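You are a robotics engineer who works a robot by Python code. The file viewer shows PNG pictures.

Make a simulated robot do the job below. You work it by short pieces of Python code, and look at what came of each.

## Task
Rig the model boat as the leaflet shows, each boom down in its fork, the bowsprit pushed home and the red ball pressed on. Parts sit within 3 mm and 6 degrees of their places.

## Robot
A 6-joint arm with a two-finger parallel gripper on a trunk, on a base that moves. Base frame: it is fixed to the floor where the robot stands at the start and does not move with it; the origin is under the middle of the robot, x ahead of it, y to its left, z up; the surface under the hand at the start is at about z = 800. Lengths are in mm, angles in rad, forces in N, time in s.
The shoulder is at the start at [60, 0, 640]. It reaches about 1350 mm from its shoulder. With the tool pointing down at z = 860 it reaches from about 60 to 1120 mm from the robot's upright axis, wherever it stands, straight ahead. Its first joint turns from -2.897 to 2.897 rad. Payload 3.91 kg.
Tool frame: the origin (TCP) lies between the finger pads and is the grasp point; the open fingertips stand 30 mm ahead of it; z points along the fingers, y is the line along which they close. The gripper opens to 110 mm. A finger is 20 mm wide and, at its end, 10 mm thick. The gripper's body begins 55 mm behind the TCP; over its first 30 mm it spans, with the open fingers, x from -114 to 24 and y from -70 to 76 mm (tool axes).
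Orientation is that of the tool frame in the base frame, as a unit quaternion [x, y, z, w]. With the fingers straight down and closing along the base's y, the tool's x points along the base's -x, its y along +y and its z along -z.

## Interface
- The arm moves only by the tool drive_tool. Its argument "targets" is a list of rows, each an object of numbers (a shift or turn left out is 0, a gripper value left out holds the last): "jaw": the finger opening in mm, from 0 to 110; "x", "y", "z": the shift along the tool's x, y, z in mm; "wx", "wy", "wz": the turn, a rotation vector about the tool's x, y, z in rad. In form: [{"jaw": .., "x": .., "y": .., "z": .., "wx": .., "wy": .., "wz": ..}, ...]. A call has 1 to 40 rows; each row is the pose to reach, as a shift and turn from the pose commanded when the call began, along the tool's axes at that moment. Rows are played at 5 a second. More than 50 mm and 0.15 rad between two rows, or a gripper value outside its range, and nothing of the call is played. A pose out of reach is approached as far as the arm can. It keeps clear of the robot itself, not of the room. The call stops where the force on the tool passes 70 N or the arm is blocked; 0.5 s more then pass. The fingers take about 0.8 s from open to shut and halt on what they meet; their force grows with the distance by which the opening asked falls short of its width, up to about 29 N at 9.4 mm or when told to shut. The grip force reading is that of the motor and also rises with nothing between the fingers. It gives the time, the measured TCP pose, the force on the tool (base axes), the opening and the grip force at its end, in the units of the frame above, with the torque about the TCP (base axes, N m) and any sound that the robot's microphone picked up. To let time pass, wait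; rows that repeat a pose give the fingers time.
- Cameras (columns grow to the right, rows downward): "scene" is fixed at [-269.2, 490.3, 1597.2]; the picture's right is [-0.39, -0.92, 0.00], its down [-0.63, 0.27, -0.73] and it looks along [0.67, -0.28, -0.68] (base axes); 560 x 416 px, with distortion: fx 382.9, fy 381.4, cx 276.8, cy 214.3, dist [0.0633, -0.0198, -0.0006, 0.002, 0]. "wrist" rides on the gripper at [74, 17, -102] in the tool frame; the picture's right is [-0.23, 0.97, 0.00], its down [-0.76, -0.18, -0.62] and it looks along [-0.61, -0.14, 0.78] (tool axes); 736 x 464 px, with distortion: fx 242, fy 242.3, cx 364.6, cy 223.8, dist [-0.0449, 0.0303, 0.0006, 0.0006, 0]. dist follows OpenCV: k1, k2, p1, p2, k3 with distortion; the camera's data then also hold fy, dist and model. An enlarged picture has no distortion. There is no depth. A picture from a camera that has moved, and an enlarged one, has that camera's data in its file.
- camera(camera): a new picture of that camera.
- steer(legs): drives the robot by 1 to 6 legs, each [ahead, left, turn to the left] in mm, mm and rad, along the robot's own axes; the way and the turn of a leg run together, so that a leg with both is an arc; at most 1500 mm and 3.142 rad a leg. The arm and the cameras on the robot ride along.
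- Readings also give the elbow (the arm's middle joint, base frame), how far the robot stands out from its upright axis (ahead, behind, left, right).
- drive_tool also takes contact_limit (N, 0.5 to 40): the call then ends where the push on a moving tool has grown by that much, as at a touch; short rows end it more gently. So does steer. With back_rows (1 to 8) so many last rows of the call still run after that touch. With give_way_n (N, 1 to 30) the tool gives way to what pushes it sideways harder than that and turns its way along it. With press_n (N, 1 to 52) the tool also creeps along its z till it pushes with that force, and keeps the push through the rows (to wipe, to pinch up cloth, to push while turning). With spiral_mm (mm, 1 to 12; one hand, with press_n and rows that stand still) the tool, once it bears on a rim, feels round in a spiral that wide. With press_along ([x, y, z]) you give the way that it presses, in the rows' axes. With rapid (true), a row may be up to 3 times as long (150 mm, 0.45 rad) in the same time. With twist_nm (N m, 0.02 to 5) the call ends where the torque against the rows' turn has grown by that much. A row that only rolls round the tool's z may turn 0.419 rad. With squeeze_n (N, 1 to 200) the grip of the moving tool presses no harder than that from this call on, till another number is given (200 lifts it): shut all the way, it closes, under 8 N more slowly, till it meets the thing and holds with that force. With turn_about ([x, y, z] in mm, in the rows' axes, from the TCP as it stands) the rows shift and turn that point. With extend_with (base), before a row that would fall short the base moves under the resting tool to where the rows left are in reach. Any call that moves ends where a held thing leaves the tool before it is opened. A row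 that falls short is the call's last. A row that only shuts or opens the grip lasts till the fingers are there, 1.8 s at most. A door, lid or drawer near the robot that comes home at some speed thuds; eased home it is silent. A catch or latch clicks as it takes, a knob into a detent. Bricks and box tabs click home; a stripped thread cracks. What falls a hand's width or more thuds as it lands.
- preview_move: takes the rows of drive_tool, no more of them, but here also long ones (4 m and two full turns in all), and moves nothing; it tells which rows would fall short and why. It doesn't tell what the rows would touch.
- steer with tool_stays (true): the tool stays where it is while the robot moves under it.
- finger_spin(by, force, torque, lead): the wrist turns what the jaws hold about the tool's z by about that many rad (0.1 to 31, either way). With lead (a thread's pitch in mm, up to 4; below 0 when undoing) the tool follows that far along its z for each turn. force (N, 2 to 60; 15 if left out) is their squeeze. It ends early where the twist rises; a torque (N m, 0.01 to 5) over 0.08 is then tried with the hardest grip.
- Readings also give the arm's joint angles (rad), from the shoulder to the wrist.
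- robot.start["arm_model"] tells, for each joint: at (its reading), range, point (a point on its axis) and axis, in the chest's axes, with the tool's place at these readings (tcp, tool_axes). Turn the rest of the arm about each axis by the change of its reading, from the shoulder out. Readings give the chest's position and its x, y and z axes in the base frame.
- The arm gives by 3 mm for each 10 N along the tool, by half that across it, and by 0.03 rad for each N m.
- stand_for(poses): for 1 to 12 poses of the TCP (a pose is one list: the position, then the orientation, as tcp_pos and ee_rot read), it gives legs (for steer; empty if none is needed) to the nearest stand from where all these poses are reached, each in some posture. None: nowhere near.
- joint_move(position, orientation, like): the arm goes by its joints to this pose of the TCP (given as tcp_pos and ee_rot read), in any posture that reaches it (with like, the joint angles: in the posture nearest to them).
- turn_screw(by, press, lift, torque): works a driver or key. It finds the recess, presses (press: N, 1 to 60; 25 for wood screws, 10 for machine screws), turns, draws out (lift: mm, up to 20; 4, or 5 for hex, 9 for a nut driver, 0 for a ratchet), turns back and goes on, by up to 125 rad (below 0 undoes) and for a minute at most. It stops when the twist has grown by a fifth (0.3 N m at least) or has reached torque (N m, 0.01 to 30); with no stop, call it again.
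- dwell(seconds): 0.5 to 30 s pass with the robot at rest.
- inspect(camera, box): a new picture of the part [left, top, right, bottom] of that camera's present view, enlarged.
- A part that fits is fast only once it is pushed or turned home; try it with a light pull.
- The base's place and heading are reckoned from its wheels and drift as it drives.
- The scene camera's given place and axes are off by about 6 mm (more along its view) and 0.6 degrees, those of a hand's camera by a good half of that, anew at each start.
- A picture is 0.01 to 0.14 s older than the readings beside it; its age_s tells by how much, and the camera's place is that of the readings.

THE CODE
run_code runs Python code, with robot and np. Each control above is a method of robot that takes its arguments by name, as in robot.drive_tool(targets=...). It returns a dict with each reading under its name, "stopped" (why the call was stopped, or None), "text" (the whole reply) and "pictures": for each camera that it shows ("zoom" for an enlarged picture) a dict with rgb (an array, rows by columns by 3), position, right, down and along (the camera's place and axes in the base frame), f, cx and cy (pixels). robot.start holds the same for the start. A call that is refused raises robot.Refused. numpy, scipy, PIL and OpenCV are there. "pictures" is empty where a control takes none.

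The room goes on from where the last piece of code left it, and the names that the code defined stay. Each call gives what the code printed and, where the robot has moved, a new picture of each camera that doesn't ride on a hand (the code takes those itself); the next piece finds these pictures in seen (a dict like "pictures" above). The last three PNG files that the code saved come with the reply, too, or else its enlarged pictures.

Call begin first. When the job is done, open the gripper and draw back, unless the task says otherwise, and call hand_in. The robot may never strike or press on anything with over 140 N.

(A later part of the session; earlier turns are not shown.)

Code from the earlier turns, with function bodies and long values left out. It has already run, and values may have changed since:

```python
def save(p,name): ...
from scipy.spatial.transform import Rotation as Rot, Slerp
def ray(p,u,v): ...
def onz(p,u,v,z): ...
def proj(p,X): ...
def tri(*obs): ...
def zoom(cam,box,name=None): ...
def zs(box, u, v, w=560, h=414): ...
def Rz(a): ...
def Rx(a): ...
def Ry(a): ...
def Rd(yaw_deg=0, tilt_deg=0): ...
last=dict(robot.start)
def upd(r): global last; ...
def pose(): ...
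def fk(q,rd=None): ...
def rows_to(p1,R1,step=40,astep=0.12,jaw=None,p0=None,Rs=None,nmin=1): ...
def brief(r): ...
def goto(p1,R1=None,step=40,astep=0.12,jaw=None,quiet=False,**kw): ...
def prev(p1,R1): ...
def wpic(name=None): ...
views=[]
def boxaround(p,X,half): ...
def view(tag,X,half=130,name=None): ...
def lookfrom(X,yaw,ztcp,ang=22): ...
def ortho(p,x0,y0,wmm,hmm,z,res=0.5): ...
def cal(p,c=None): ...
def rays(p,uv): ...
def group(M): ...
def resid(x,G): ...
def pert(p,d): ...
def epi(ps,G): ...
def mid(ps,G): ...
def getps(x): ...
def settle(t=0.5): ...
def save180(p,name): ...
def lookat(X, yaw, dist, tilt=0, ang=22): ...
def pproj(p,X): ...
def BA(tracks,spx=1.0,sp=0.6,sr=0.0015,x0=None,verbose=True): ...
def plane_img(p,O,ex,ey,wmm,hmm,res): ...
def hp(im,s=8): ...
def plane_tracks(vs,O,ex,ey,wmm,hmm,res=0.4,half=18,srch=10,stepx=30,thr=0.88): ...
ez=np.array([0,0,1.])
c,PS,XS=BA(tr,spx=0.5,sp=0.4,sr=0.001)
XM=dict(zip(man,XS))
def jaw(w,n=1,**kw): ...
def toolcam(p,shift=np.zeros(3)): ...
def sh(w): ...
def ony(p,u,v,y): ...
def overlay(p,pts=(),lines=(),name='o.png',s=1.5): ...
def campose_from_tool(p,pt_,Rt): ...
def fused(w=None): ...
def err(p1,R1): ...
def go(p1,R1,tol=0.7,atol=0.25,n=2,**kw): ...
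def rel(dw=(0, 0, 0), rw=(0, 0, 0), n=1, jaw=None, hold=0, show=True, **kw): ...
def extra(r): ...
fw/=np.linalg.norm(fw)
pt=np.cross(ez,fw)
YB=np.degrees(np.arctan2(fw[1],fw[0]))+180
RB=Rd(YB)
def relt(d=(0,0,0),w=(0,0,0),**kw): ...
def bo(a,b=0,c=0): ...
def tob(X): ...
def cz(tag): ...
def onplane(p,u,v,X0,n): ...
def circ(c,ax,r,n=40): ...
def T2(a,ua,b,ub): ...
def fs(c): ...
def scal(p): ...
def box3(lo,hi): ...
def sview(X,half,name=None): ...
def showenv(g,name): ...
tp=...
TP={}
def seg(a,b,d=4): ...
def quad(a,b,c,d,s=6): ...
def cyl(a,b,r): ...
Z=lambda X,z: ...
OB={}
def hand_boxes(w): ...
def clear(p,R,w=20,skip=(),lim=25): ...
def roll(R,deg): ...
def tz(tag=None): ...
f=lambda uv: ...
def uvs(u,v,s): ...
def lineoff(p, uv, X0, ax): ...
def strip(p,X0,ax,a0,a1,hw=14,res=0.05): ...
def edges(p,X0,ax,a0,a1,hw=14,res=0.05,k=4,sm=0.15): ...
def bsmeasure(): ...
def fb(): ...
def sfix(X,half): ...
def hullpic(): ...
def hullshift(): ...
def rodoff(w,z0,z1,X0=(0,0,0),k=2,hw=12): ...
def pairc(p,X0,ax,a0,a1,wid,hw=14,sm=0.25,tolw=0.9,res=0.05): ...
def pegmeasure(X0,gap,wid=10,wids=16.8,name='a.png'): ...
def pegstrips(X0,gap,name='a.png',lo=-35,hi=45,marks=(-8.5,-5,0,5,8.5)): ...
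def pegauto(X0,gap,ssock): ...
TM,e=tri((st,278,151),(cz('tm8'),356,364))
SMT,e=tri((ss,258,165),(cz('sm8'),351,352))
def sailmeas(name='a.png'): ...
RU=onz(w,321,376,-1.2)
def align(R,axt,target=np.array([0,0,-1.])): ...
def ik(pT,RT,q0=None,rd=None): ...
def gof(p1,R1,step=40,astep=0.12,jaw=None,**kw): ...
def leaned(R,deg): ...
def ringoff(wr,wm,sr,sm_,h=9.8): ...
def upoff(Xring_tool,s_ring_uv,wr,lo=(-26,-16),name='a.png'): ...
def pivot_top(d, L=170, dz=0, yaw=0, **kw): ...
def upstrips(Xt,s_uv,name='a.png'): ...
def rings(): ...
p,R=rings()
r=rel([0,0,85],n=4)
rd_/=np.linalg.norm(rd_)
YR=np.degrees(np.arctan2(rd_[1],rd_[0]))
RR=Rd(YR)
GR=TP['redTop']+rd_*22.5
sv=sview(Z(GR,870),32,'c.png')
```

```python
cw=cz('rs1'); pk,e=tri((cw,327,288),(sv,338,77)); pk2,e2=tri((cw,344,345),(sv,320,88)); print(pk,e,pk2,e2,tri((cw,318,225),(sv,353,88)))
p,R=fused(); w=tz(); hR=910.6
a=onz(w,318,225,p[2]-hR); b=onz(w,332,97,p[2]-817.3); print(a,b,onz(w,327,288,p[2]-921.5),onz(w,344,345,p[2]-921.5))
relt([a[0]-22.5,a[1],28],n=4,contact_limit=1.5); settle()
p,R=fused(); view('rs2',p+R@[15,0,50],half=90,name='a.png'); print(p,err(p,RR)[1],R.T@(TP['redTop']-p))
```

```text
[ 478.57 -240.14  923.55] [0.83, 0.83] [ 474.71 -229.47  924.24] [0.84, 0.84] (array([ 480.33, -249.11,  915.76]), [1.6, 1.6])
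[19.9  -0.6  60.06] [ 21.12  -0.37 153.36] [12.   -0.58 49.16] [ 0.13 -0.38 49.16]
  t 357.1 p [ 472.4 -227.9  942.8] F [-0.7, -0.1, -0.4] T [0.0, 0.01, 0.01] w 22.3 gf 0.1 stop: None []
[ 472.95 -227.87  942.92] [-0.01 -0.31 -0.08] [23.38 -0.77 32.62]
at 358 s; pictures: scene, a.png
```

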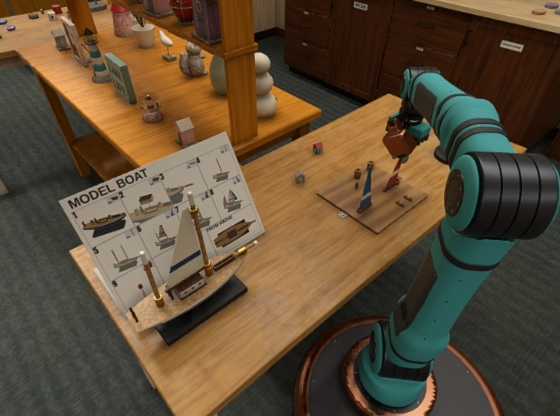

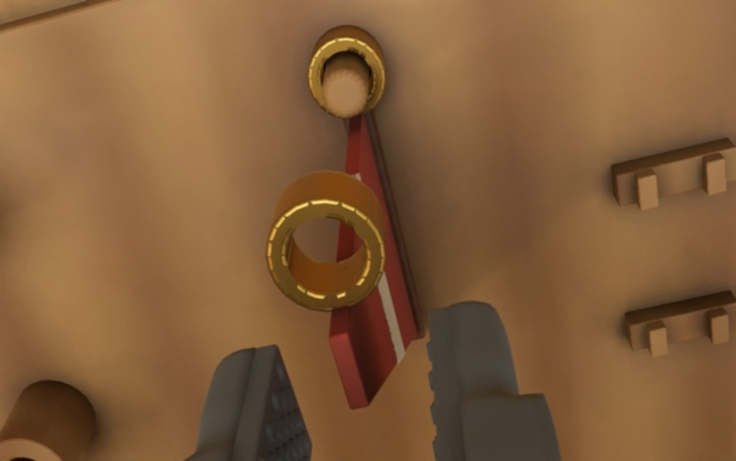

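```python
w=tz()
for hR in (910.6,912,913.5,915):
    zz=p[2]-hR; print(hR,onz(w,326,255,zz),np.linalg.norm(onz(w,266,255,zz)-onz(w,386,255,zz)))
b=onz(w,347,77,p[2]-817.3); print(b,np.linalg.norm(onz(w,308,77,p[2]-817.3)-onz(w,386,77,p[2]-817.3)))
hR=913; a=onz(w,326,255,p[2]-hR)
r=relt([a[0]-22.5,a[1],p[2]-912.5],n=8,contact_limit=1.5); settle()
p,R=fused(); view('rs3',p+R@[15,0,30],half=90,name='a.png'); print(p,err(p,RR)[1],R.T@(TP['redTop']-p))
```

```text
910.6 [20.63 -0.88 32.32] 17.592967685881945
912 [21.19 -0.65 30.92] 17.410011113092335
913.5 [21.8  -0.4  29.42] 17.21398621367489
915 [22.4  -0.15 27.92] 17.01796131425744
[ 21.91  -0.6  125.62] 17.265708506968288
  t 359.9 p [ 473.9 -226.4  910.7] F [0.2, 0.3, -0.3] T [0.01, 0.01, 0.01] w 22.3 gf 0.0 stop: None []
[ 474.4  -226.93  911.05] [ 0.   -0.21 -0.05] [23.75  1.06  0.78]
at 360 s; pictures: scene, a.png
```

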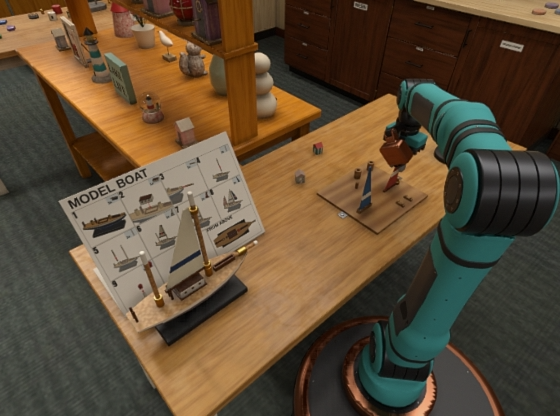

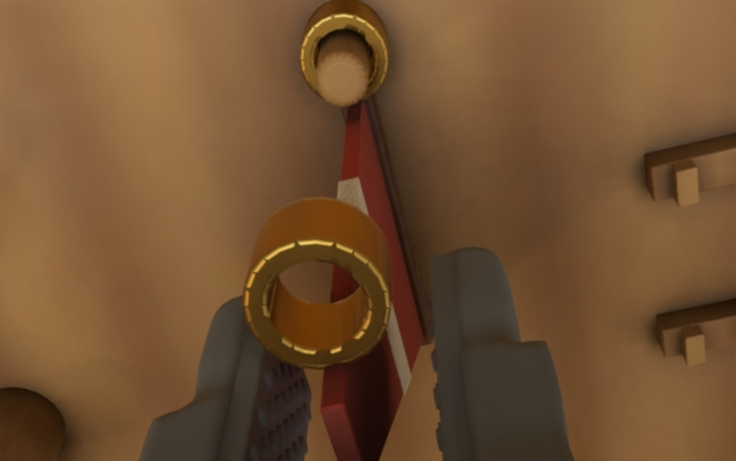

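```python
w=tz(); a=onz(w,317,304,p[2]-913.5); b=onz(w,345,58,p[2]-817.3); print(a,b)
if abs(a[1])>0.5: relt([0,a[1]*0.8,0]); settle()
r=jaw(0,1); extra(r); settle(); brief(last); print(last['mean force']); pg,Rg=fused(); print(pg)
r=rel([0,0,35],n=7,contact_limit=4); settle(); print(last['mean force'])
p,R=fused(); view('rs4',p+R@[20,0,35],half=90,name='a.png'); sv=sview(Z(GR,890),36,'b.png')
```

```text
[22.74  0.53 -2.45] [22.82  0.41 93.75]
  t 360.9 p [ 474.1 -225.9  910.7] F [0.6, -0.1, -0.2] T [-0.03, 0.0, -0.02] w 22.3 gf 0.0 stop: None []
   >> ['mean force: [0.11, -0.28, 0.36]']
  t 362.4 p [ 474.  -226.   910.6] F [-0.3, -0.6, 0.0] T [0.0, 0.03, -0.03] w 2.1 gf 29.0 stop: None []
[-0.01, 0.24, -0.21]
[ 473.94 -226.25  910.45]
  t 364.3 p [ 472.7 -226.3  947.9] F [0.5, -0.1, 0.5] T [0.0, 0.0, -0.05] w 2.1 gf 29.2 stop: None []
[-0.35, 0.17, -0.1]
at 365 s; pictures: scene, a.png, b.png
```

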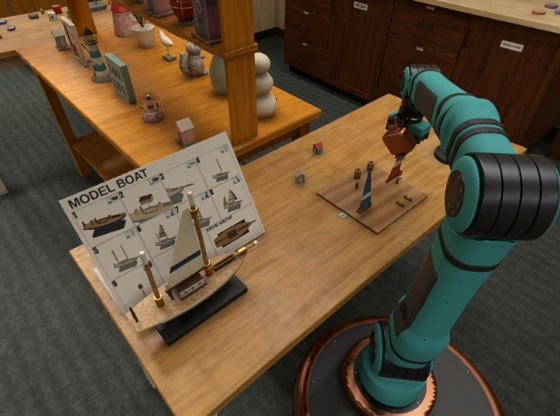

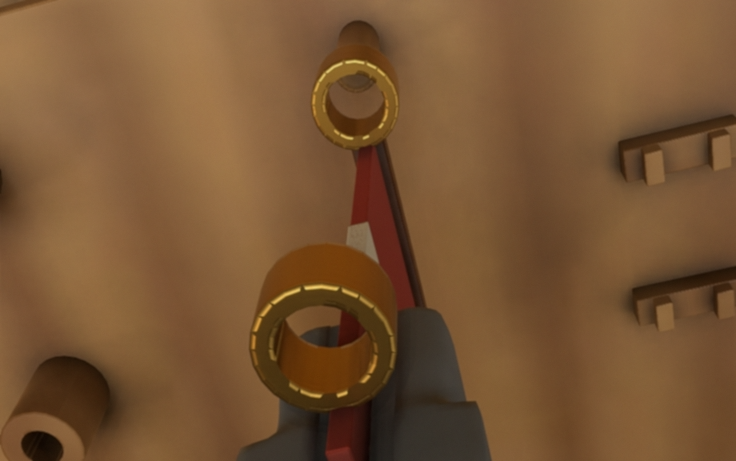

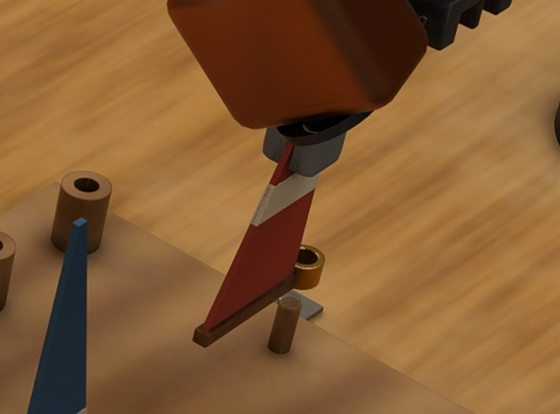

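```python
w=tz(); RU=onz(w,323,348,-3.0); RL=onz(w,355,105,93.2); print(RU,RL)
ax_=(RL-RU)/np.linalg.norm(RL-RU); RLb=RL+ax_*9.8; RBm=align(RB,ax_)
TM1=TM.copy(); TM=Z((SMT+XM['miz'])/2,1050.3)
pl=TM+[0,0,12]-RBm@RLb; print(pl)
rel([0,0,200],n=6)
gof(Z(bo(150,-130),1185),RBm,step=35)
gof(Z(bo(-150,-130),1185),RBm,step=35)
gof(pl+[0,0,12],RBm,step=25)
go(pl,RBm,n=2,step=10); print(last['joint angles'])
p,R=fused(); view('rs5',p+R@RL,half=62,name='a.png'); sv=sview(TM+[0,0,15],20,'b.png')
```

```text
[23.38 -0.08 -3.  ] [23.34  0.07 93.2 ]
[ 255.41  557.45 1165.29]
  t 366.6 p [ 471.8 -228.2 1148.9] F [-0.3, -0.4, -0.9] T [0.0, 0.0, -0.01] w 2.1 gf 28.6 stop: None []
  at [ 254.57  557.78 1164.66] err [ 0.84 -0.34  0.63] [-0.14  0.08 -0.04] F [0.38, -0.05, -0.15] w 2.1
[-1.237, 0.016, 0.0, 1.382, -0.002, 1.737, -0.649]
at 379 s; pictures: scene, a.png, b.png
```

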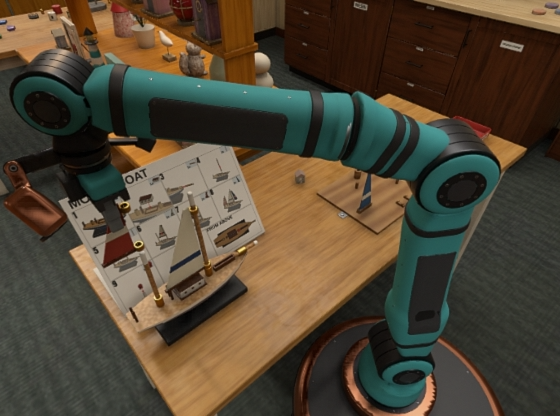

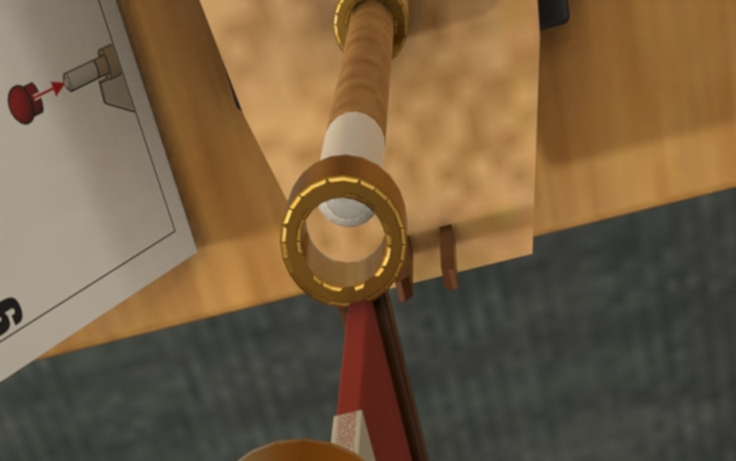

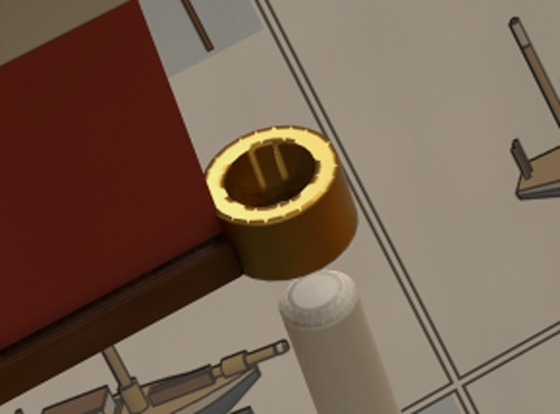

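```python
d=ringoff((344,240),(347,198),(271,175),(316,292)); Xm0=tri((cal(views[-1]['z']),347,198),(sv,316,292))[0]
rel(d*[0.8,0.8,0]+ez*(d[2]+3.5),n=4,contact_limit=1.5); settle()
p,R=fused(); view('rs6',p+R@RL,half=62,name='a.png'); sv=sview(TM+[0,0,8],20,'b.png')
```

```text
ring [ 261.76  535.23 1073.35] [0.61, 0.61] mast [ 262.12  535.38 1050.47] [0.2, 0.2] need [  0.35   0.12 -13.08] boat -0.01 0.37 by pose [  0.69  -0.59 -11.32]
  t 380.3 p [ 253.4  558.2 1155. ] F [-0.1, -0.5, 0.4] T [-0.01, 0.02, -0.02] w 2.1 gf 29.3 stop: None []
at 381 s; pictures: scene, a.png, b.png
```

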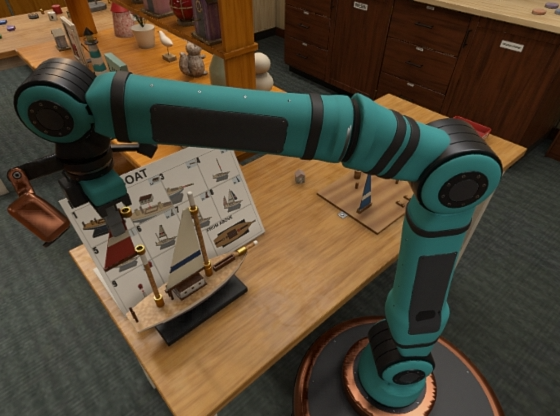

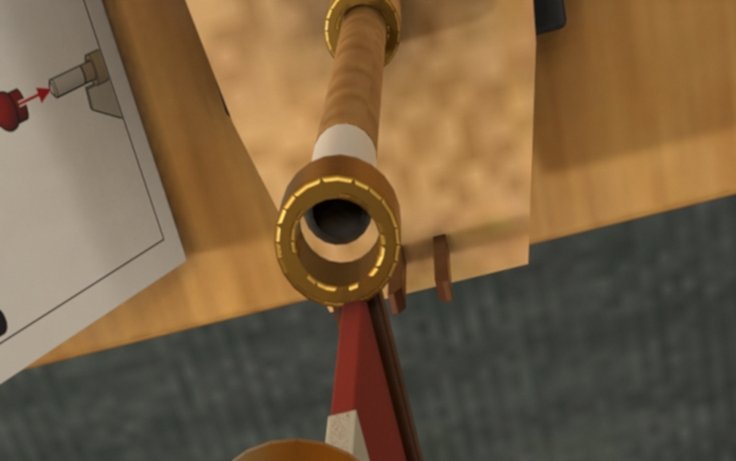

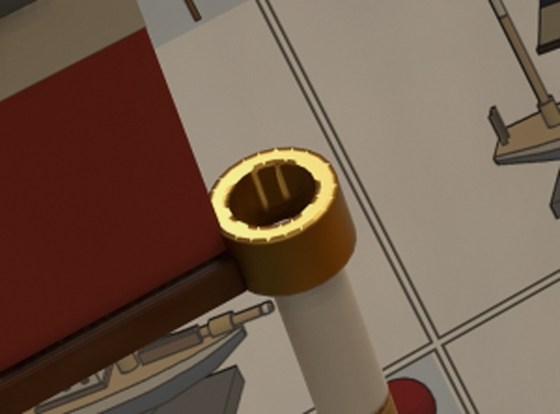

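```python
def rings():
    p,R=fused(); o=np.array([-124.1,0,0]); print('  upper',tob(p+R@RU)-o,'lower',tob(p+R@RL)-o,'boom',tob(p+R@(RL+[-55,0,7])),'F',fb()); return p,R
d=ringoff((338,240),(338,214),(272,196),tuple(pproj(sv,Xm0)[0]))
assert np.linalg.norm(d[:2])<1.7
r=rel(d*[0.7,0.7,0]+ez*-2,n=2,contact_limit=1.5)
r=rel(ez*-17,n=12,contact_limit=2); settle(); p,R=rings(); assert not r['stopped']
tgt=Z(TM,1050.3+15.5)-RBm@RU
r=gof(tgt,RBm,step=5,contact_limit=3); settle(); p,R=rings()
view('rs7',p+R@(RU+[0,0,10]),half=62,name='b.png'); sv=sview(TM+[0,0,5],20,'c.png')
upstrips(RU,tuple(pproj(sv,p+R@RU)[0]))
```

```text
ring [ 261.83  535.81 1062.73] [0.67, 0.67] mast [ 262.23  535.28 1050.3 ] [0.12, 0.12] need [ 0.39 -0.55 -2.63] boat 0.65 0.19 by pose [ 1.46 -0.78 -1.48]
  t 381.6 p [ 254.1  557.5 1152.6] F [-0.3, -0.3, -1.1] T [-0.01, -0.04, -0.01] w 2.1 gf 29.0 stop: None []
  t 384.4 p [ 253.6  557.6 1134.1] F [0.7, -0.1, 0.3] T [0.02, 0.01, 0.04] w 2.1 gf 28.6 stop: None []
  upper [  0.03  -2.08 256.41] lower [ -0.26  -1.86 160.21] boom [-179.38   -1.76  153.35] F [-0.26  0.33 -0.27]
  upper [ -0.15   0.83 188.67] lower [-0.31  0.86 92.47] boom [-179.41    0.4    85.54] F [-0.31  0.05  0.13]
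n -0.38 -0.92 [(-5.0, 351), (-3.85, 31), (5.15, 302), (8.5, 72), (10.25, 115)]
n -0.97 0.23 [(-12.75, 129), (-10.8, 134), (5.05, 343), (7.55, 432), (11.5, 145)]
at 389 s; pictures: scene, b.png, c.png, a.png
```

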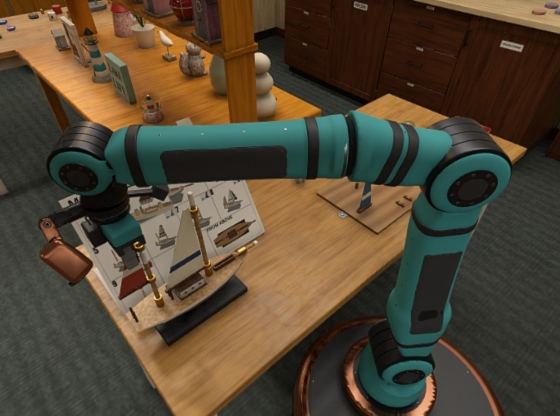

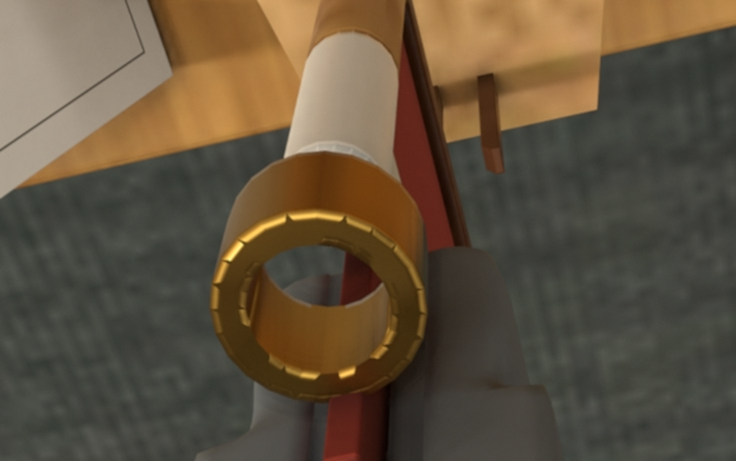

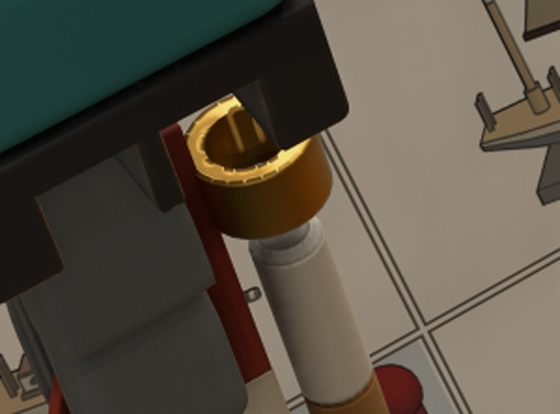

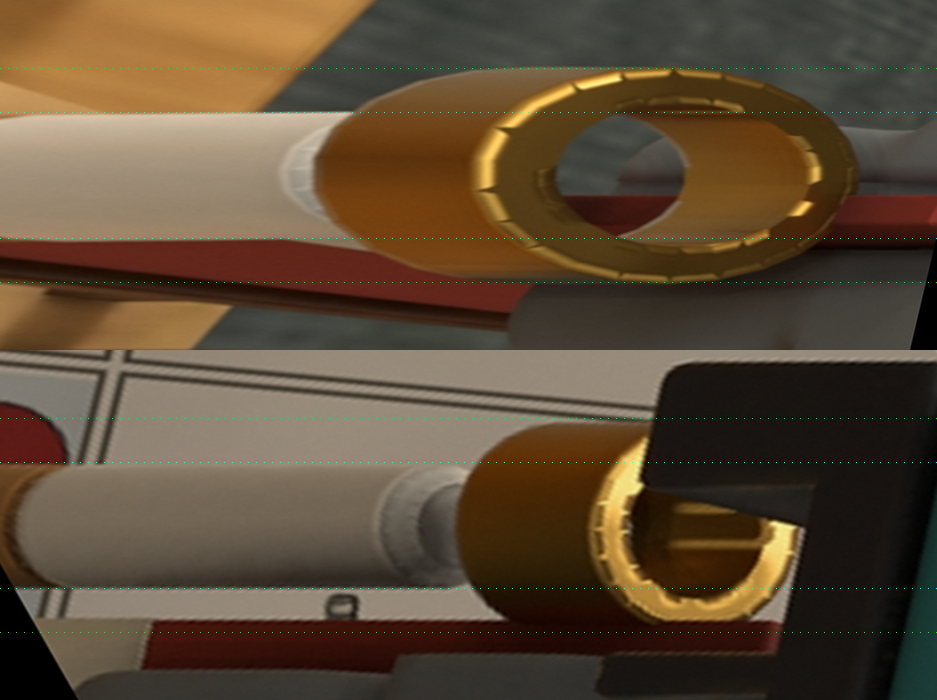

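```python
r=rel(ez*-20,n=16,contact_limit=2); settle(); p,R=rings(); assert not r['stopped']
r=rel(ez*(52-tob(p+R@RL)[2]),n=10,contact_limit=2); settle(); p,R=rings()
view('rs8',bo(-175,0,38),half=40,name='a.png'); sv=sview(bo(-179,0,38),16,'b.png')
```

```text
t 392.5 p [ 255.5  557.6 1044.4] F [0.9, 0.7, 0.0] T [-0.01, -0.02, -0.04] w 2.1 gf 29.1 stop: None []
  upper [ -0.38   0.37 167.08] lower [-0.71  0.45 70.88] boom [-179.83    0.07   64.05] F [ 0.02 -0.13 -0.1 ]
  t 395.5 p [ 256.8  556.4 1026.1] F [0.4, 0.1, -0.4] T [0.09, 0.09, 0.02] w 2.1 gf 29.0 stop: None []
  upper [  1.17   0.78 148.44] lower [ 0.69  0.73 52.24] boom [-178.44    0.32   45.5 ] F [-0.66 -0.32  0.56]
at 396 s; pictures: scene, a.png, b.png
```

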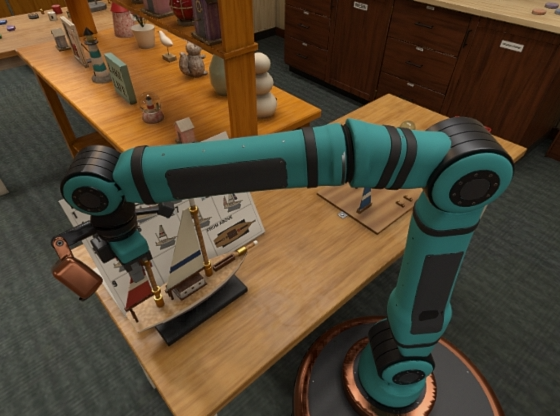

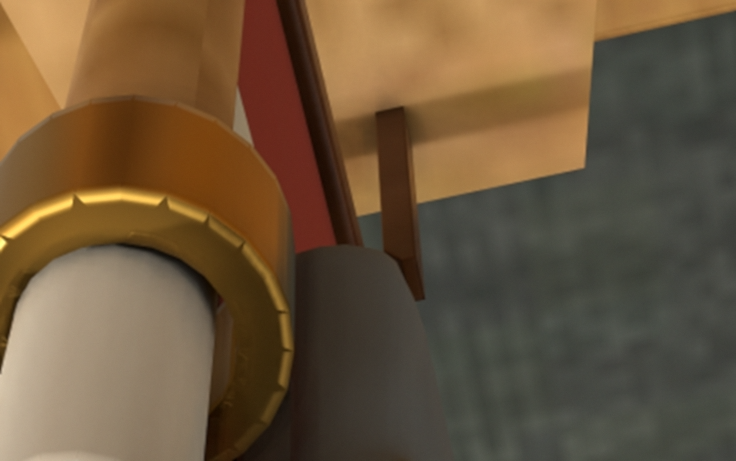

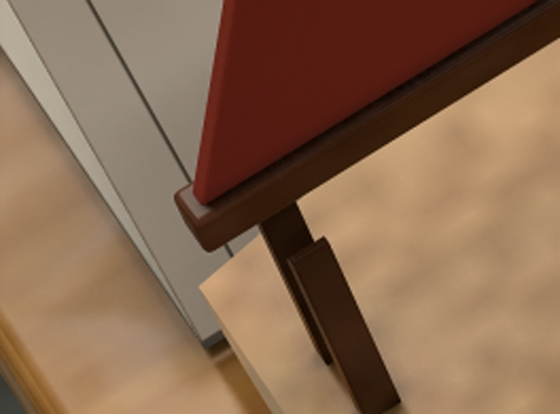

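```python
rel(fw*-0.6+pt*-0.4,n=1)
r=rel(ez*-19,n=16,contact_limit=3); extra(r); settle(); p,R=rings()
sv=sview(bo(-150,0,35),26,'b.png')
if tob(p+R@RL)[2]<38.5:
    jaw(22,2); r=rel([0,0,30],n=5,contact_limit=3); assert not r['stopped']; r=rel([0,0,170],n=7); settle()
    OB['redsail']=np.vstack([quad(bo(-132,0,27),bo(-192,0,27),bo(-144,0,145),bo(-132,0,145)),cyl(bo(-124,0,123),bo(-124,0,133),9)])
    gof(Z(bo(150,-100),1215),RB,step=35); sview(bo(-70,0,110),90,'a.png')
```

```text
t 396.4 p [ 255.6  556.1 1027.2] F [0.4, -0.7, 0.4] T [-0.01, 0.02, -0.02] w 2.1 gf 29.1 stop: None []
  t 399.9 p [ 255.4  557.4 1011.3] F [0.8, -0.7, 2.0] T [-0.07, -0.04, 0.01] w 2.1 gf 29.2 stop: stopped in row 15: the force on the tool changed by as much as was asked; the commanded pose now lies on the row's line, as far along as the tool got []
   >> ["stopped in row 15: the force on the tool changed by as much as was asked; the commanded pose now lies on the row's line, as far along as the tool got"]
  upper [  0.39   0.94 133.51] lower [ 0.28  0.81 37.31] boom [-178.83    0.38   30.36] F [0.31 0.23 1.5 ]
  t 403.0 p [ 254.6  558.3 1040.7] F [-0.2, -0.1, 0.6] T [-0.01, -0.01, 0.0] w 22.2 gf 0.1 stop: None []
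  t 404.9 p [ 255.   559.5 1209.8] F [-0.5, 0.2, -0.6] T [0.0, -0.02, 0.02] w 22.2 gf 0.0 stop: None []
at 409 s; pictures: scene, b.png, a.png
```

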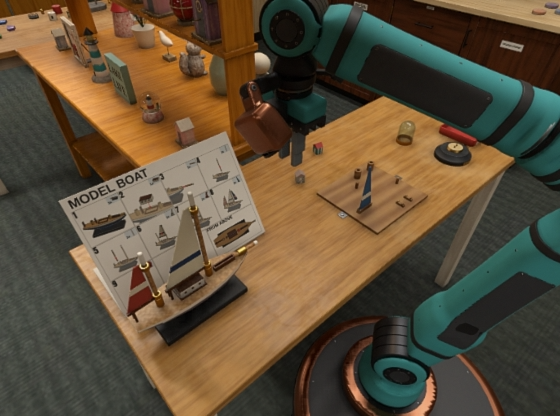

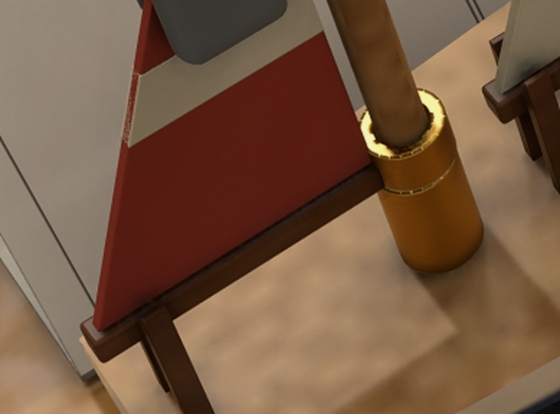

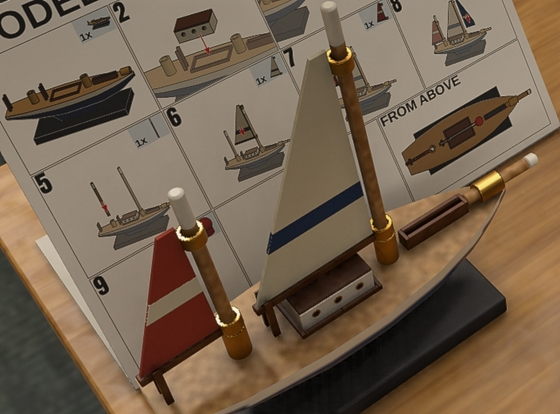

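```python
OB.pop('jib')
for t in (20,25,30,35):
    RJ=Rd(YB-180,-t); tip=bo(29,0,135); pj=tip-RJ[:,2]*30
    print(t,RJ[:,2]@fw,clear(pj,RJ,20,lim=40),ik(pj,RJ,[-1,-0.1,0,1.6,0,1.7,2.3])[0])
JT=TP['jibTip']
gof([430,50,1150],Rd(20))
p,R=lookat(Z(JT+fw*20,890),20,260,tilt=28); print(p,clear(p,R,22,lim=60))
p=np.array([330,-120,1060.]); R=Rd(20,25)
gof(p,R); settle(); view('j1',Z(JT+fw*20,890),half=100,name='a.png'); sv=sview(Z(JT+fw*20,890),42,'b.png')
```

```text
20 -0.3420201433256686 ([('tall', 'cam', 11.1), ('tall', 'finger+', 17.2), ('tall', 'finger-', 17.5), ('mainsail', 'finger+', 29.4), ('mainsail', 'finger-', 29.4), ('tall', 'body', 30.6), ('mainsail', 'body', 31.0)], np.float64(1012.1)) [-0.85 -0.3   0.    1.93  0.31  1.35  2.05]
25 -0.4226182617406994 ([('tall', 'cam', 16.8), ('tall', 'finger+', 17.5), ('tall', 'finger-', 17.8), ('mainsail', 'finger+', 29.7), ('mainsail', 'finger-', 29.7), ('mainsail', 'body', 37.4), ('tall', 'body', 38.2)], np.float64(1011.3)) [-0.81 -0.32  0.    1.95  0.4   1.31  1.99]
30 -0.4999999999999999 ([('tall', 'finger+', 18.0), ('tall', 'finger-', 18.2), ('tall', 'cam', 23.3), ('mainsail', 'finger+', 30.2), ('mainsail', 'finger-', 30.2)], np.float64(1010.5)) [-0.76 -0.33  0.    1.98  0.49  1.28  1.93]
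35 -0.5735764363510459 ([('tall', 'finger+', 18.4), ('tall', 'finger-', 18.6), ('tall', 'cam', 30.4), ('mainsail', 'finger+', 30.6), ('mainsail', 'finger-', 30.6)], np.float64(1009.8)) [-0.73 -0.34  0.    2.01  0.59  1.26  1.86]
[ 328.8  -109.42 1002.99] ([], np.float64(971.8))
at 414 s; pictures: scene, a.png, b.png
```

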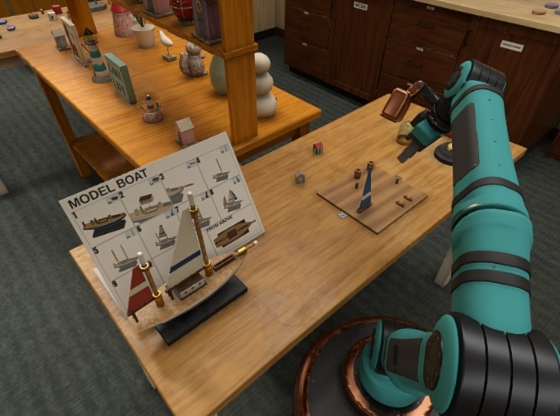

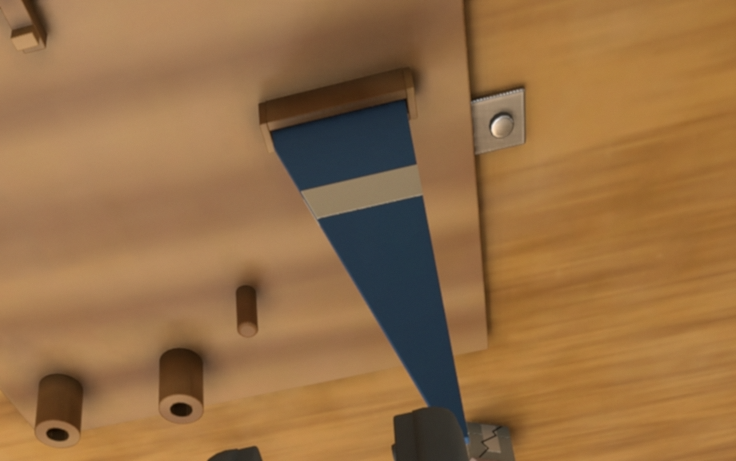

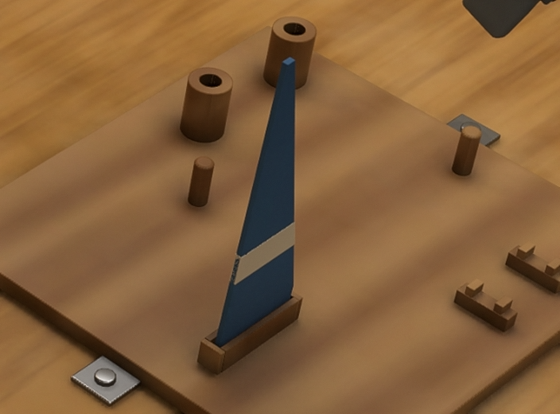

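```python
cj=cz('j1'); JP={}
for n,a,b in [('footA',(406,100),(221,345)),('footF',(271,131),(292,295)),('sAb',(416,165),(235,283)),('sAt',(422,196),(241,257)),('sFb',(302,191),(294,246)),('sFt',(318,219),(294,222))]:
    X,e=tri((cj,*a),(sv,*b)); print(n,tob(X),e)
X,e=tri((sv,288,61),*[(PS[i],*uv) for i,uv in tp['jibTip'].items()]); print('tip',tob(X),e)
lean=2.3
RJ0=Rd(YB-180,-32); RJ=roll(RJ0,lean); up=roll(np.eye(3),lean)@ez; print('up',up@pt)
JA=bo(488.5,-48.3,807.5-880.5)
tip=JA+fw*11+up*135; pj=tip-RJ[:,2]*30
gof([380,-130,1120],Rd(-30,-10))
go(pj-RJ[:,2]*55+up*10,RJ,n=1,step=25); print(last['joint angles'])
view('j2',JA+fw*20+up*110,half=100,name='a.png'); sv=sview(JA+fw*20+up*100,50,'b.png')
```

```text
footA [487.98 -52.43 -56.72] [0.12, 0.12]
footF [538.26 -52.19 -56.91] [0.46, 0.46]
sAb [488.79 -52.83 -20.62] [0.25, 0.25]
sAt [488.7  -53.04  -5.21] [0.1, 0.1]
sFb [528.85 -52.92 -21.29] [0.29, 0.29]
sFt [524.26 -53.28  -4.98] [0.12, 0.12]
tip [491.14 -55.11  98.34] [0.12, 0.58, 0.25, 0.38]
up -0.04013179253255973
  at [ 417.16 -116.87 1024.22] err [ 0.58 -0.84  0.19] [ 0.11 -0.22 -0.1 ] F [0.51, -0.24, 0.22] w 22.2
[0.525, -0.257, 0.0, 1.958, 0.398, 1.833, 0.744]
at 420 s; pictures: scene, a.png, b.png
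```

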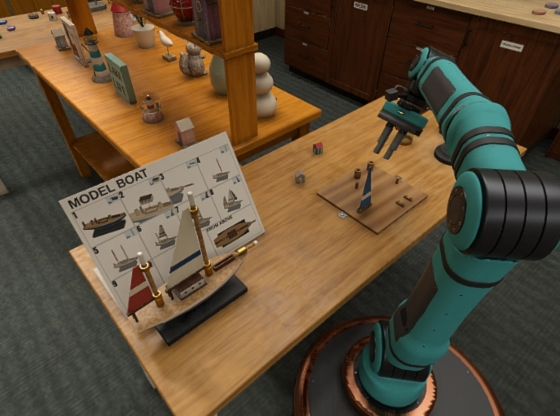

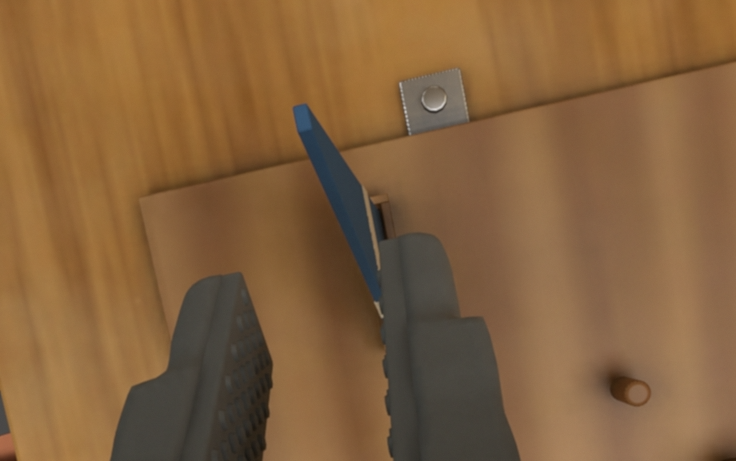

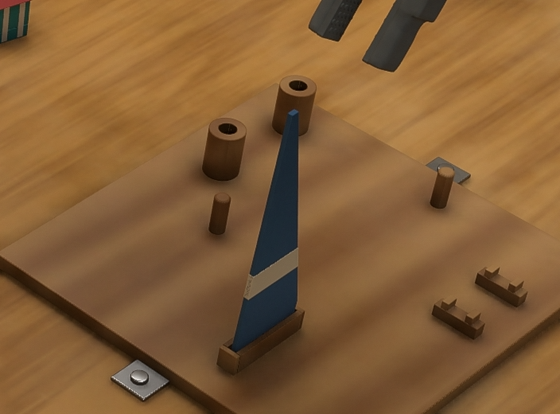

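```python
cj2=cz('j2'); p,R=fused()
print('tip',tob(onz(cj2,302,118,979)),[tob(onz(cj2,*uv,979)) for uv in [(293,107),(306,104),(297,132),(311,129)]])
print('stripe aft top far side',tob(onz(cj2,363,185,875.3)),'holder aft top',tob(onz(cj2,370,197,822)),tob(onz(cj2,387,195,822)))
print(tri((cj2,302,118),(sv,293,113),*[(PS[i],*uv) for i,uv in tp['jibTip'].items()]))
print('tool y plane offsets', R.T@(onz(cj2,302,118,979)-p), R.T@(onz(cj2,363,185,875.3)-p))
for n,o in {'hAn':[(cj,415,113),(sv,232,359)],'hFn':[(cj,260,123),(sv,304,312)]}.items(): print(n,tob(tri(*o)[0]))
```

```text
tip [491.15 -54.88  98.5 ] [array([488.79, -56.16,  98.5 ]), array([488.79, -53.61,  98.5 ]), array([493.47, -56.34,  98.5 ]), array([493.51, -53.59,  98.5 ])]
stripe aft top far side [488.66 -49.28  -5.2 ] holder aft top [484.6  -49.35 -58.5 ] [485.19 -43.11 -58.5 ]
(array([402.85, -66.35, 978.68]), [0.22, 0.39, 0.62, 0.17, 0.43])
tool y plane offsets [20.5   0.9  66.16] [-32.37   2.79 155.57]
hAn [485.14 -49.67 -58.97]
hFn [541.56 -55.19 -59.07]
at 420 s; pictures: none, as the robot has not moved
```

```python
for t in (35,40,45):
    RJ=Rd(YB-180,-t); tip=bo(18.5+4,0,122); pj=tip-RJ[:,2]*30
    print(t,clear(pj,RJ,20,lim=35),ik(pj,RJ,[-1,-0.1,0,1.6,0,1.7,2.3])[0],ik(pj+[0,0,60]+fw*30,RJ,[-1,-0.1,0,1.6,0,1.7,2.3])[0])
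RJ0=Rd(YB-180,-40); RJ=roll(RJ0,lean)
JA=bo(488.7,-48.1,807.5-880.5)
tip=JA+fw*4+up*122; pj=tip-RJ[:,2]*30
print(ik(pj,RJ)[0],ik(pj+[0,0,100],RJ)[0])
go(pj-RJ[:,2]*35,RJ,n=2,step=10,contact_limit=2); print(last['joint angles'])
view('j3',JA+fw*10+up*130,half=90,name='a.png'); sv=sview(JA+fw*20+up*130,30,'b.png')
```

```text
35 ([('tall', 'finger+', 12.6), ('tall', 'finger-', 12.7), ('tall', 'cam', 16.0), ('mainsail', 'finger+', 24.5), ('mainsail', 'finger-', 24.5)], np.float64(996.8)) [-0.74 -0.34  0.    2.03  0.59  1.23  1.86] [-0.67 -0.36  0.    1.93  0.58  1.37  1.86]
40 ([('tall', 'finger+', 13.1), ('tall', 'finger-', 13.3), ('tall', 'cam', 24.0), ('mainsail', 'finger+', 25.1), ('mainsail', 'finger-', 25.1)], np.float64(988.2)) [-0.7  -0.35  0.    2.06  0.69  1.22  1.78] [-0.63 -0.37  0.    1.96  0.68  1.35  1.8 ]
45 ([('tall', 'finger+', 13.5), ('tall', 'finger-', 13.7), ('mainsail', 'finger+', 25.6), ('mainsail', 'finger-', 25.6), ('tall', 'cam', 32.7)], np.float64(975.6)) [-0.67 -0.36  0.    2.09  0.79  1.21  1.7 ] [-0.59 -0.38  0.    2.    0.77  1.34  1.73]
[ 0.51 -0.24  0.    2.11  0.49  1.78  0.71] [ 0.51 -0.26  0.    1.95  0.52  1.94  0.8 ]
  at [ 415.47 -106.08  978.8 ] err [ 1.05 -1.43  0.35] [ 0.02  0.18 -0.33] F [0.06, 0.31, -0.32] w 22.2
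[0.539, -0.227, 0.0, 2.047, 0.475, 1.834, 0.695]
at 425 s; pictures: scene, a.png, b.png
```

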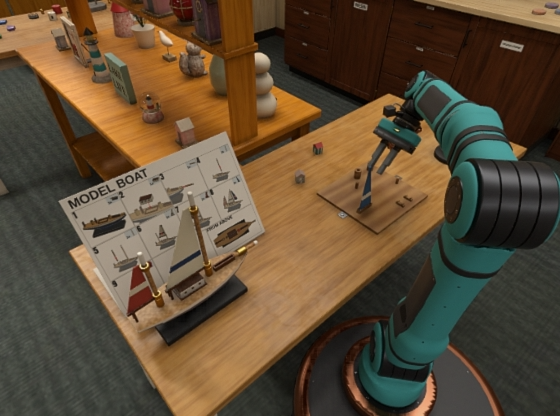

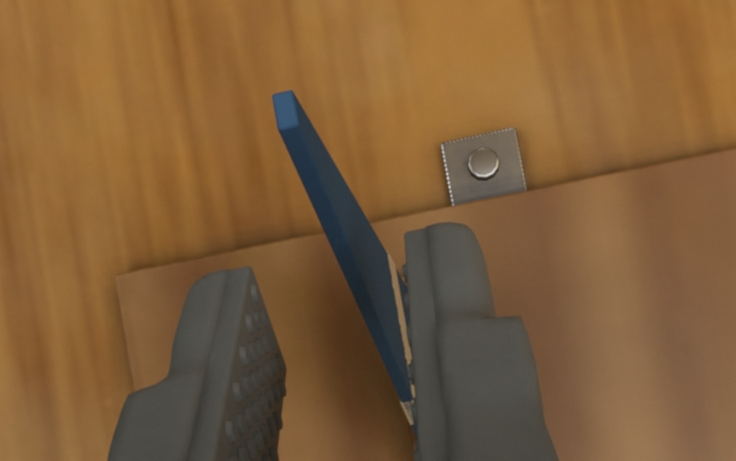

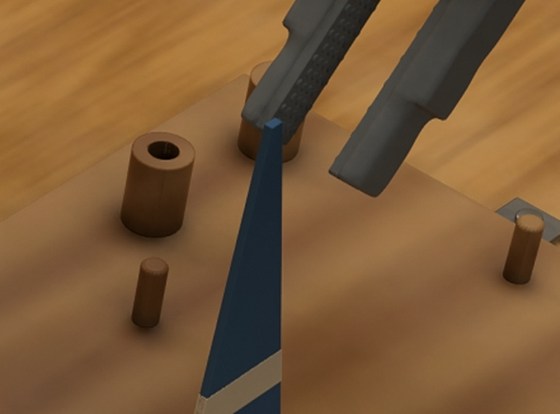

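```python
def jibtip(uv):
    p,R=fused(); c=campose_from_tool(views[-1]['z'],p,R); return R.T@(onz(c,*uv,978.9)-p)
a=jibtip((286,110)); print(a)
e,ang=err(pj,RJ); rel(e,ang*0.5,n=8,contact_limit=1.5); settle(); print(err(pj,RJ))
view('j4',JA+fw*5+up*145,half=90,name='a.png'); sv=sview(JA+fw*20+up*130,30,'b.png')
```

```text
[32.11  0.66 26.78]
  t 426.9 p [411.3 -85.3 951.4] F [0.1, -0.8, 0.3] T [0.02, 0.01, 0.01] w 22.2 gf 0.1 stop: None []
(array([-0.45, -0.78,  0.5 ]), array([-0.16, -0.27,  0.12]))
at 427 s; pictures: scene, a.png, b.png
```

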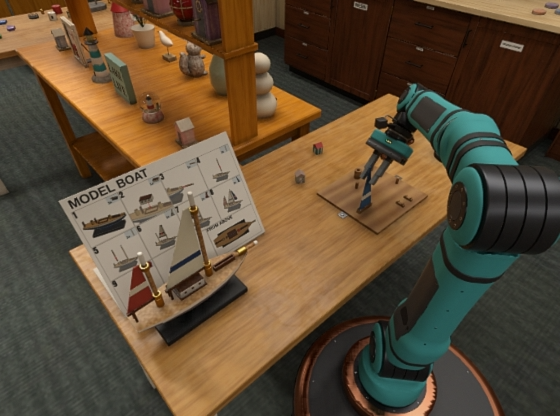

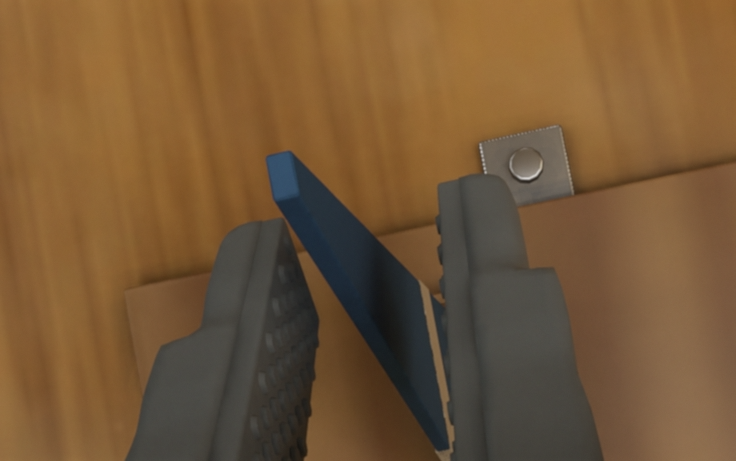

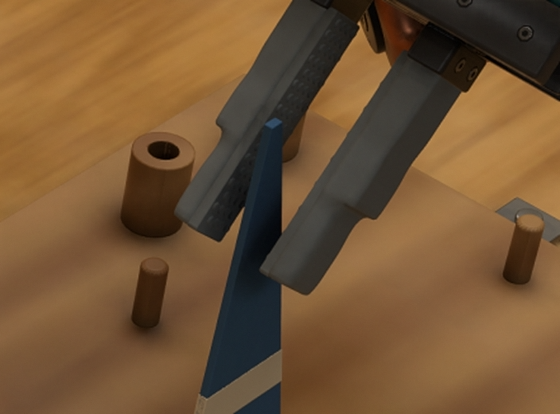

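```python
a=jibtip((283,177)); print(a)
if abs(a[1]+0.8)>1.2: relt([0,a[1]+0.8,0]); settle()
r=jaw(0,1); extra(r); settle(); brief(last); print(last['mean force'],last['wrist_torque']); pg,Rg=fused(); print(pg,err(pj,RJ))
view('j5',JA+fw*5+up*145,half=90,name='a.png'); sj0=sview(JA+fw*20+up*100,50)
r=rel(up*40,n=10,contact_limit=4); settle(); print(last['mean force']); p,R=fused()
view('j6',p+Rg.T.T@(Rg.T@(JA+fw*5+up*145-pg)),half=90,name='b.png'); sv=sview(JA+fw*20+up*120,50,'c.png')
```

```text
[32.66 -0.86 -7.84]
   >> ['mean force: [0.09, -0.05, -0.18]']
  t 428.5 p [411.2 -85.3 951.5] F [-0.6, 0.1, -0.2] T [-0.05, 0.03, 0.0] w 2.1 gf 29.0 stop: None []
[-0.16, -0.17, 0.27] [-0.05, 0.03, 0.0]
[411.37 -85.09 951.84] (array([-0.85, -0.72,  0.53]), array([-0.14, -0.44,  0.14]))
  t 430.9 p [408.9 -87.8 990.9] F [0.1, 0.0, -0.1] T [-0.04, -0.02, -0.01] w 2.1 gf 29.2 stop: None []
[-0.38, 0.17, -0.3]
at 431 s; pictures: scene, a.png, b.png, c.png
```

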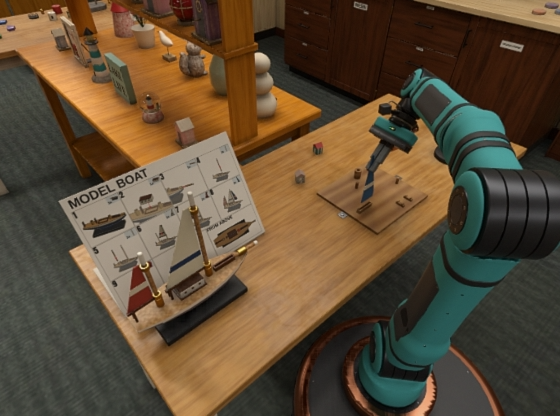

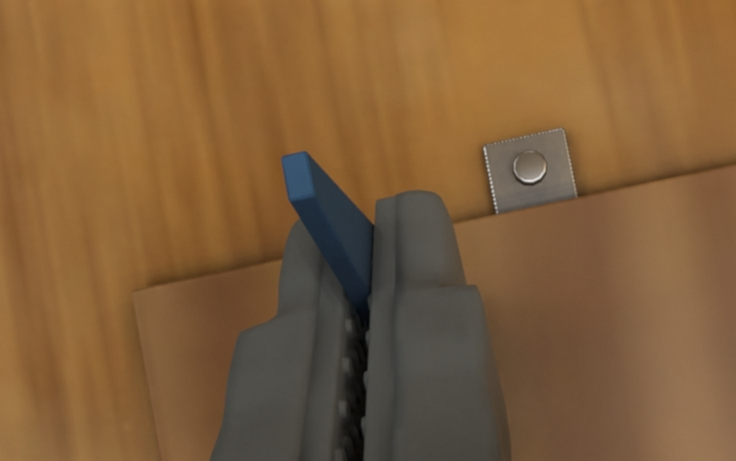

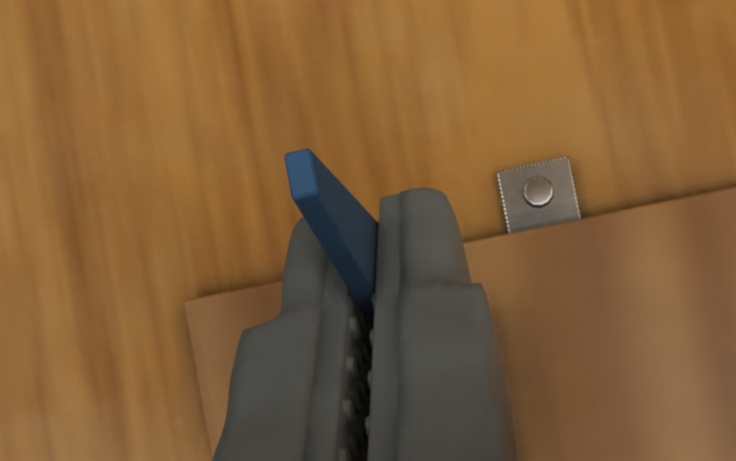

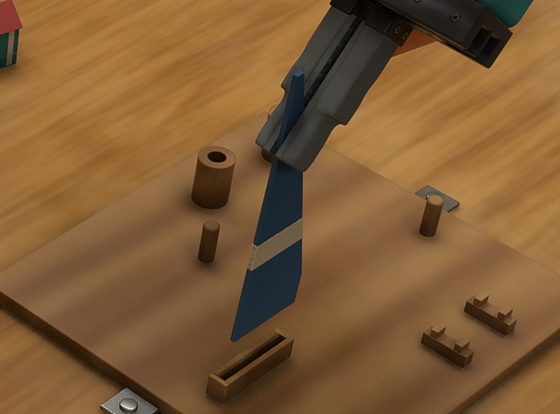

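```python
FA=Rg.T@(JA-pg); FF=Rg.T@(JA+fw*50-pg); print(FA,FF); FA[1]=0; FF[1]=0
FCt=(FA+FF)/2
dj=(FF-FA)/np.linalg.norm(FF-FA); print('in-plane err',np.degrees(np.arcsin((RJ0@dj)[2])))
RJ1=Rot.from_rotvec(pt*np.arcsin((RJ0@dj)[2])).as_matrix()@RJ0; print((RJ1@dj)[2])
SLc=bo(43.3,0,13.7)
pf=SLc+[0,0,8]-RJ1@FCt; print(pf,clear(pf,RJ1,3,lim=35))
rel([0,0,50],n=3)
gof(pf+fw*230+[0,0,30]-pt*40,RJ1,step=30)
gof(pf+fw*60+[0,0,30],RJ1,step=25)
go(pf+fw*12+[0,0,15],RJ1,step=12,n=1,contact_limit=3)
go(pf,RJ1,step=6,n=1,contact_limit=3)
view('j7',bo(30,0,20),half=80,name='a.png'); sv=sview(SLc+[0,0,5],20,'b.png'); sview(bo(20,0,130),80,'c.png');
```

```text
[-75.9   -0.12 124.97] [-114.05    0.     92.65]
in-plane err 0.2687728248412862
3.951829713591906e-17
[ 314.68  378.3  1046.62] ([('tall', 'finger-', 9.2), ('tall', 'finger+', 9.4), ('mainsail', 'finger+', 22.2), ('mainsail', 'finger-', 22.2)], np.float64(1008.7))
  t 432.5 p [ 408.5  -86.4 1040.7] F [0.2, -0.1, -0.4] T [0.02, 0.04, 0.01] w 2.1 gf 29.1 stop: None []
  at [ 319.26  366.61 1062.62] err [-0.83  0.29 -1.  ] [0.01 0.15 0.03] F [0.31, 0.05, -0.26] w 2.1
  at [ 315.46  378.11 1047.22] err [-0.78  0.19 -0.6 ] [ 0.02  0.07 -0.06] F [-0.21, -0.4, -0.2] w 2.1
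at 444 s; pictures: scene, a.png, b.png, c.png
```

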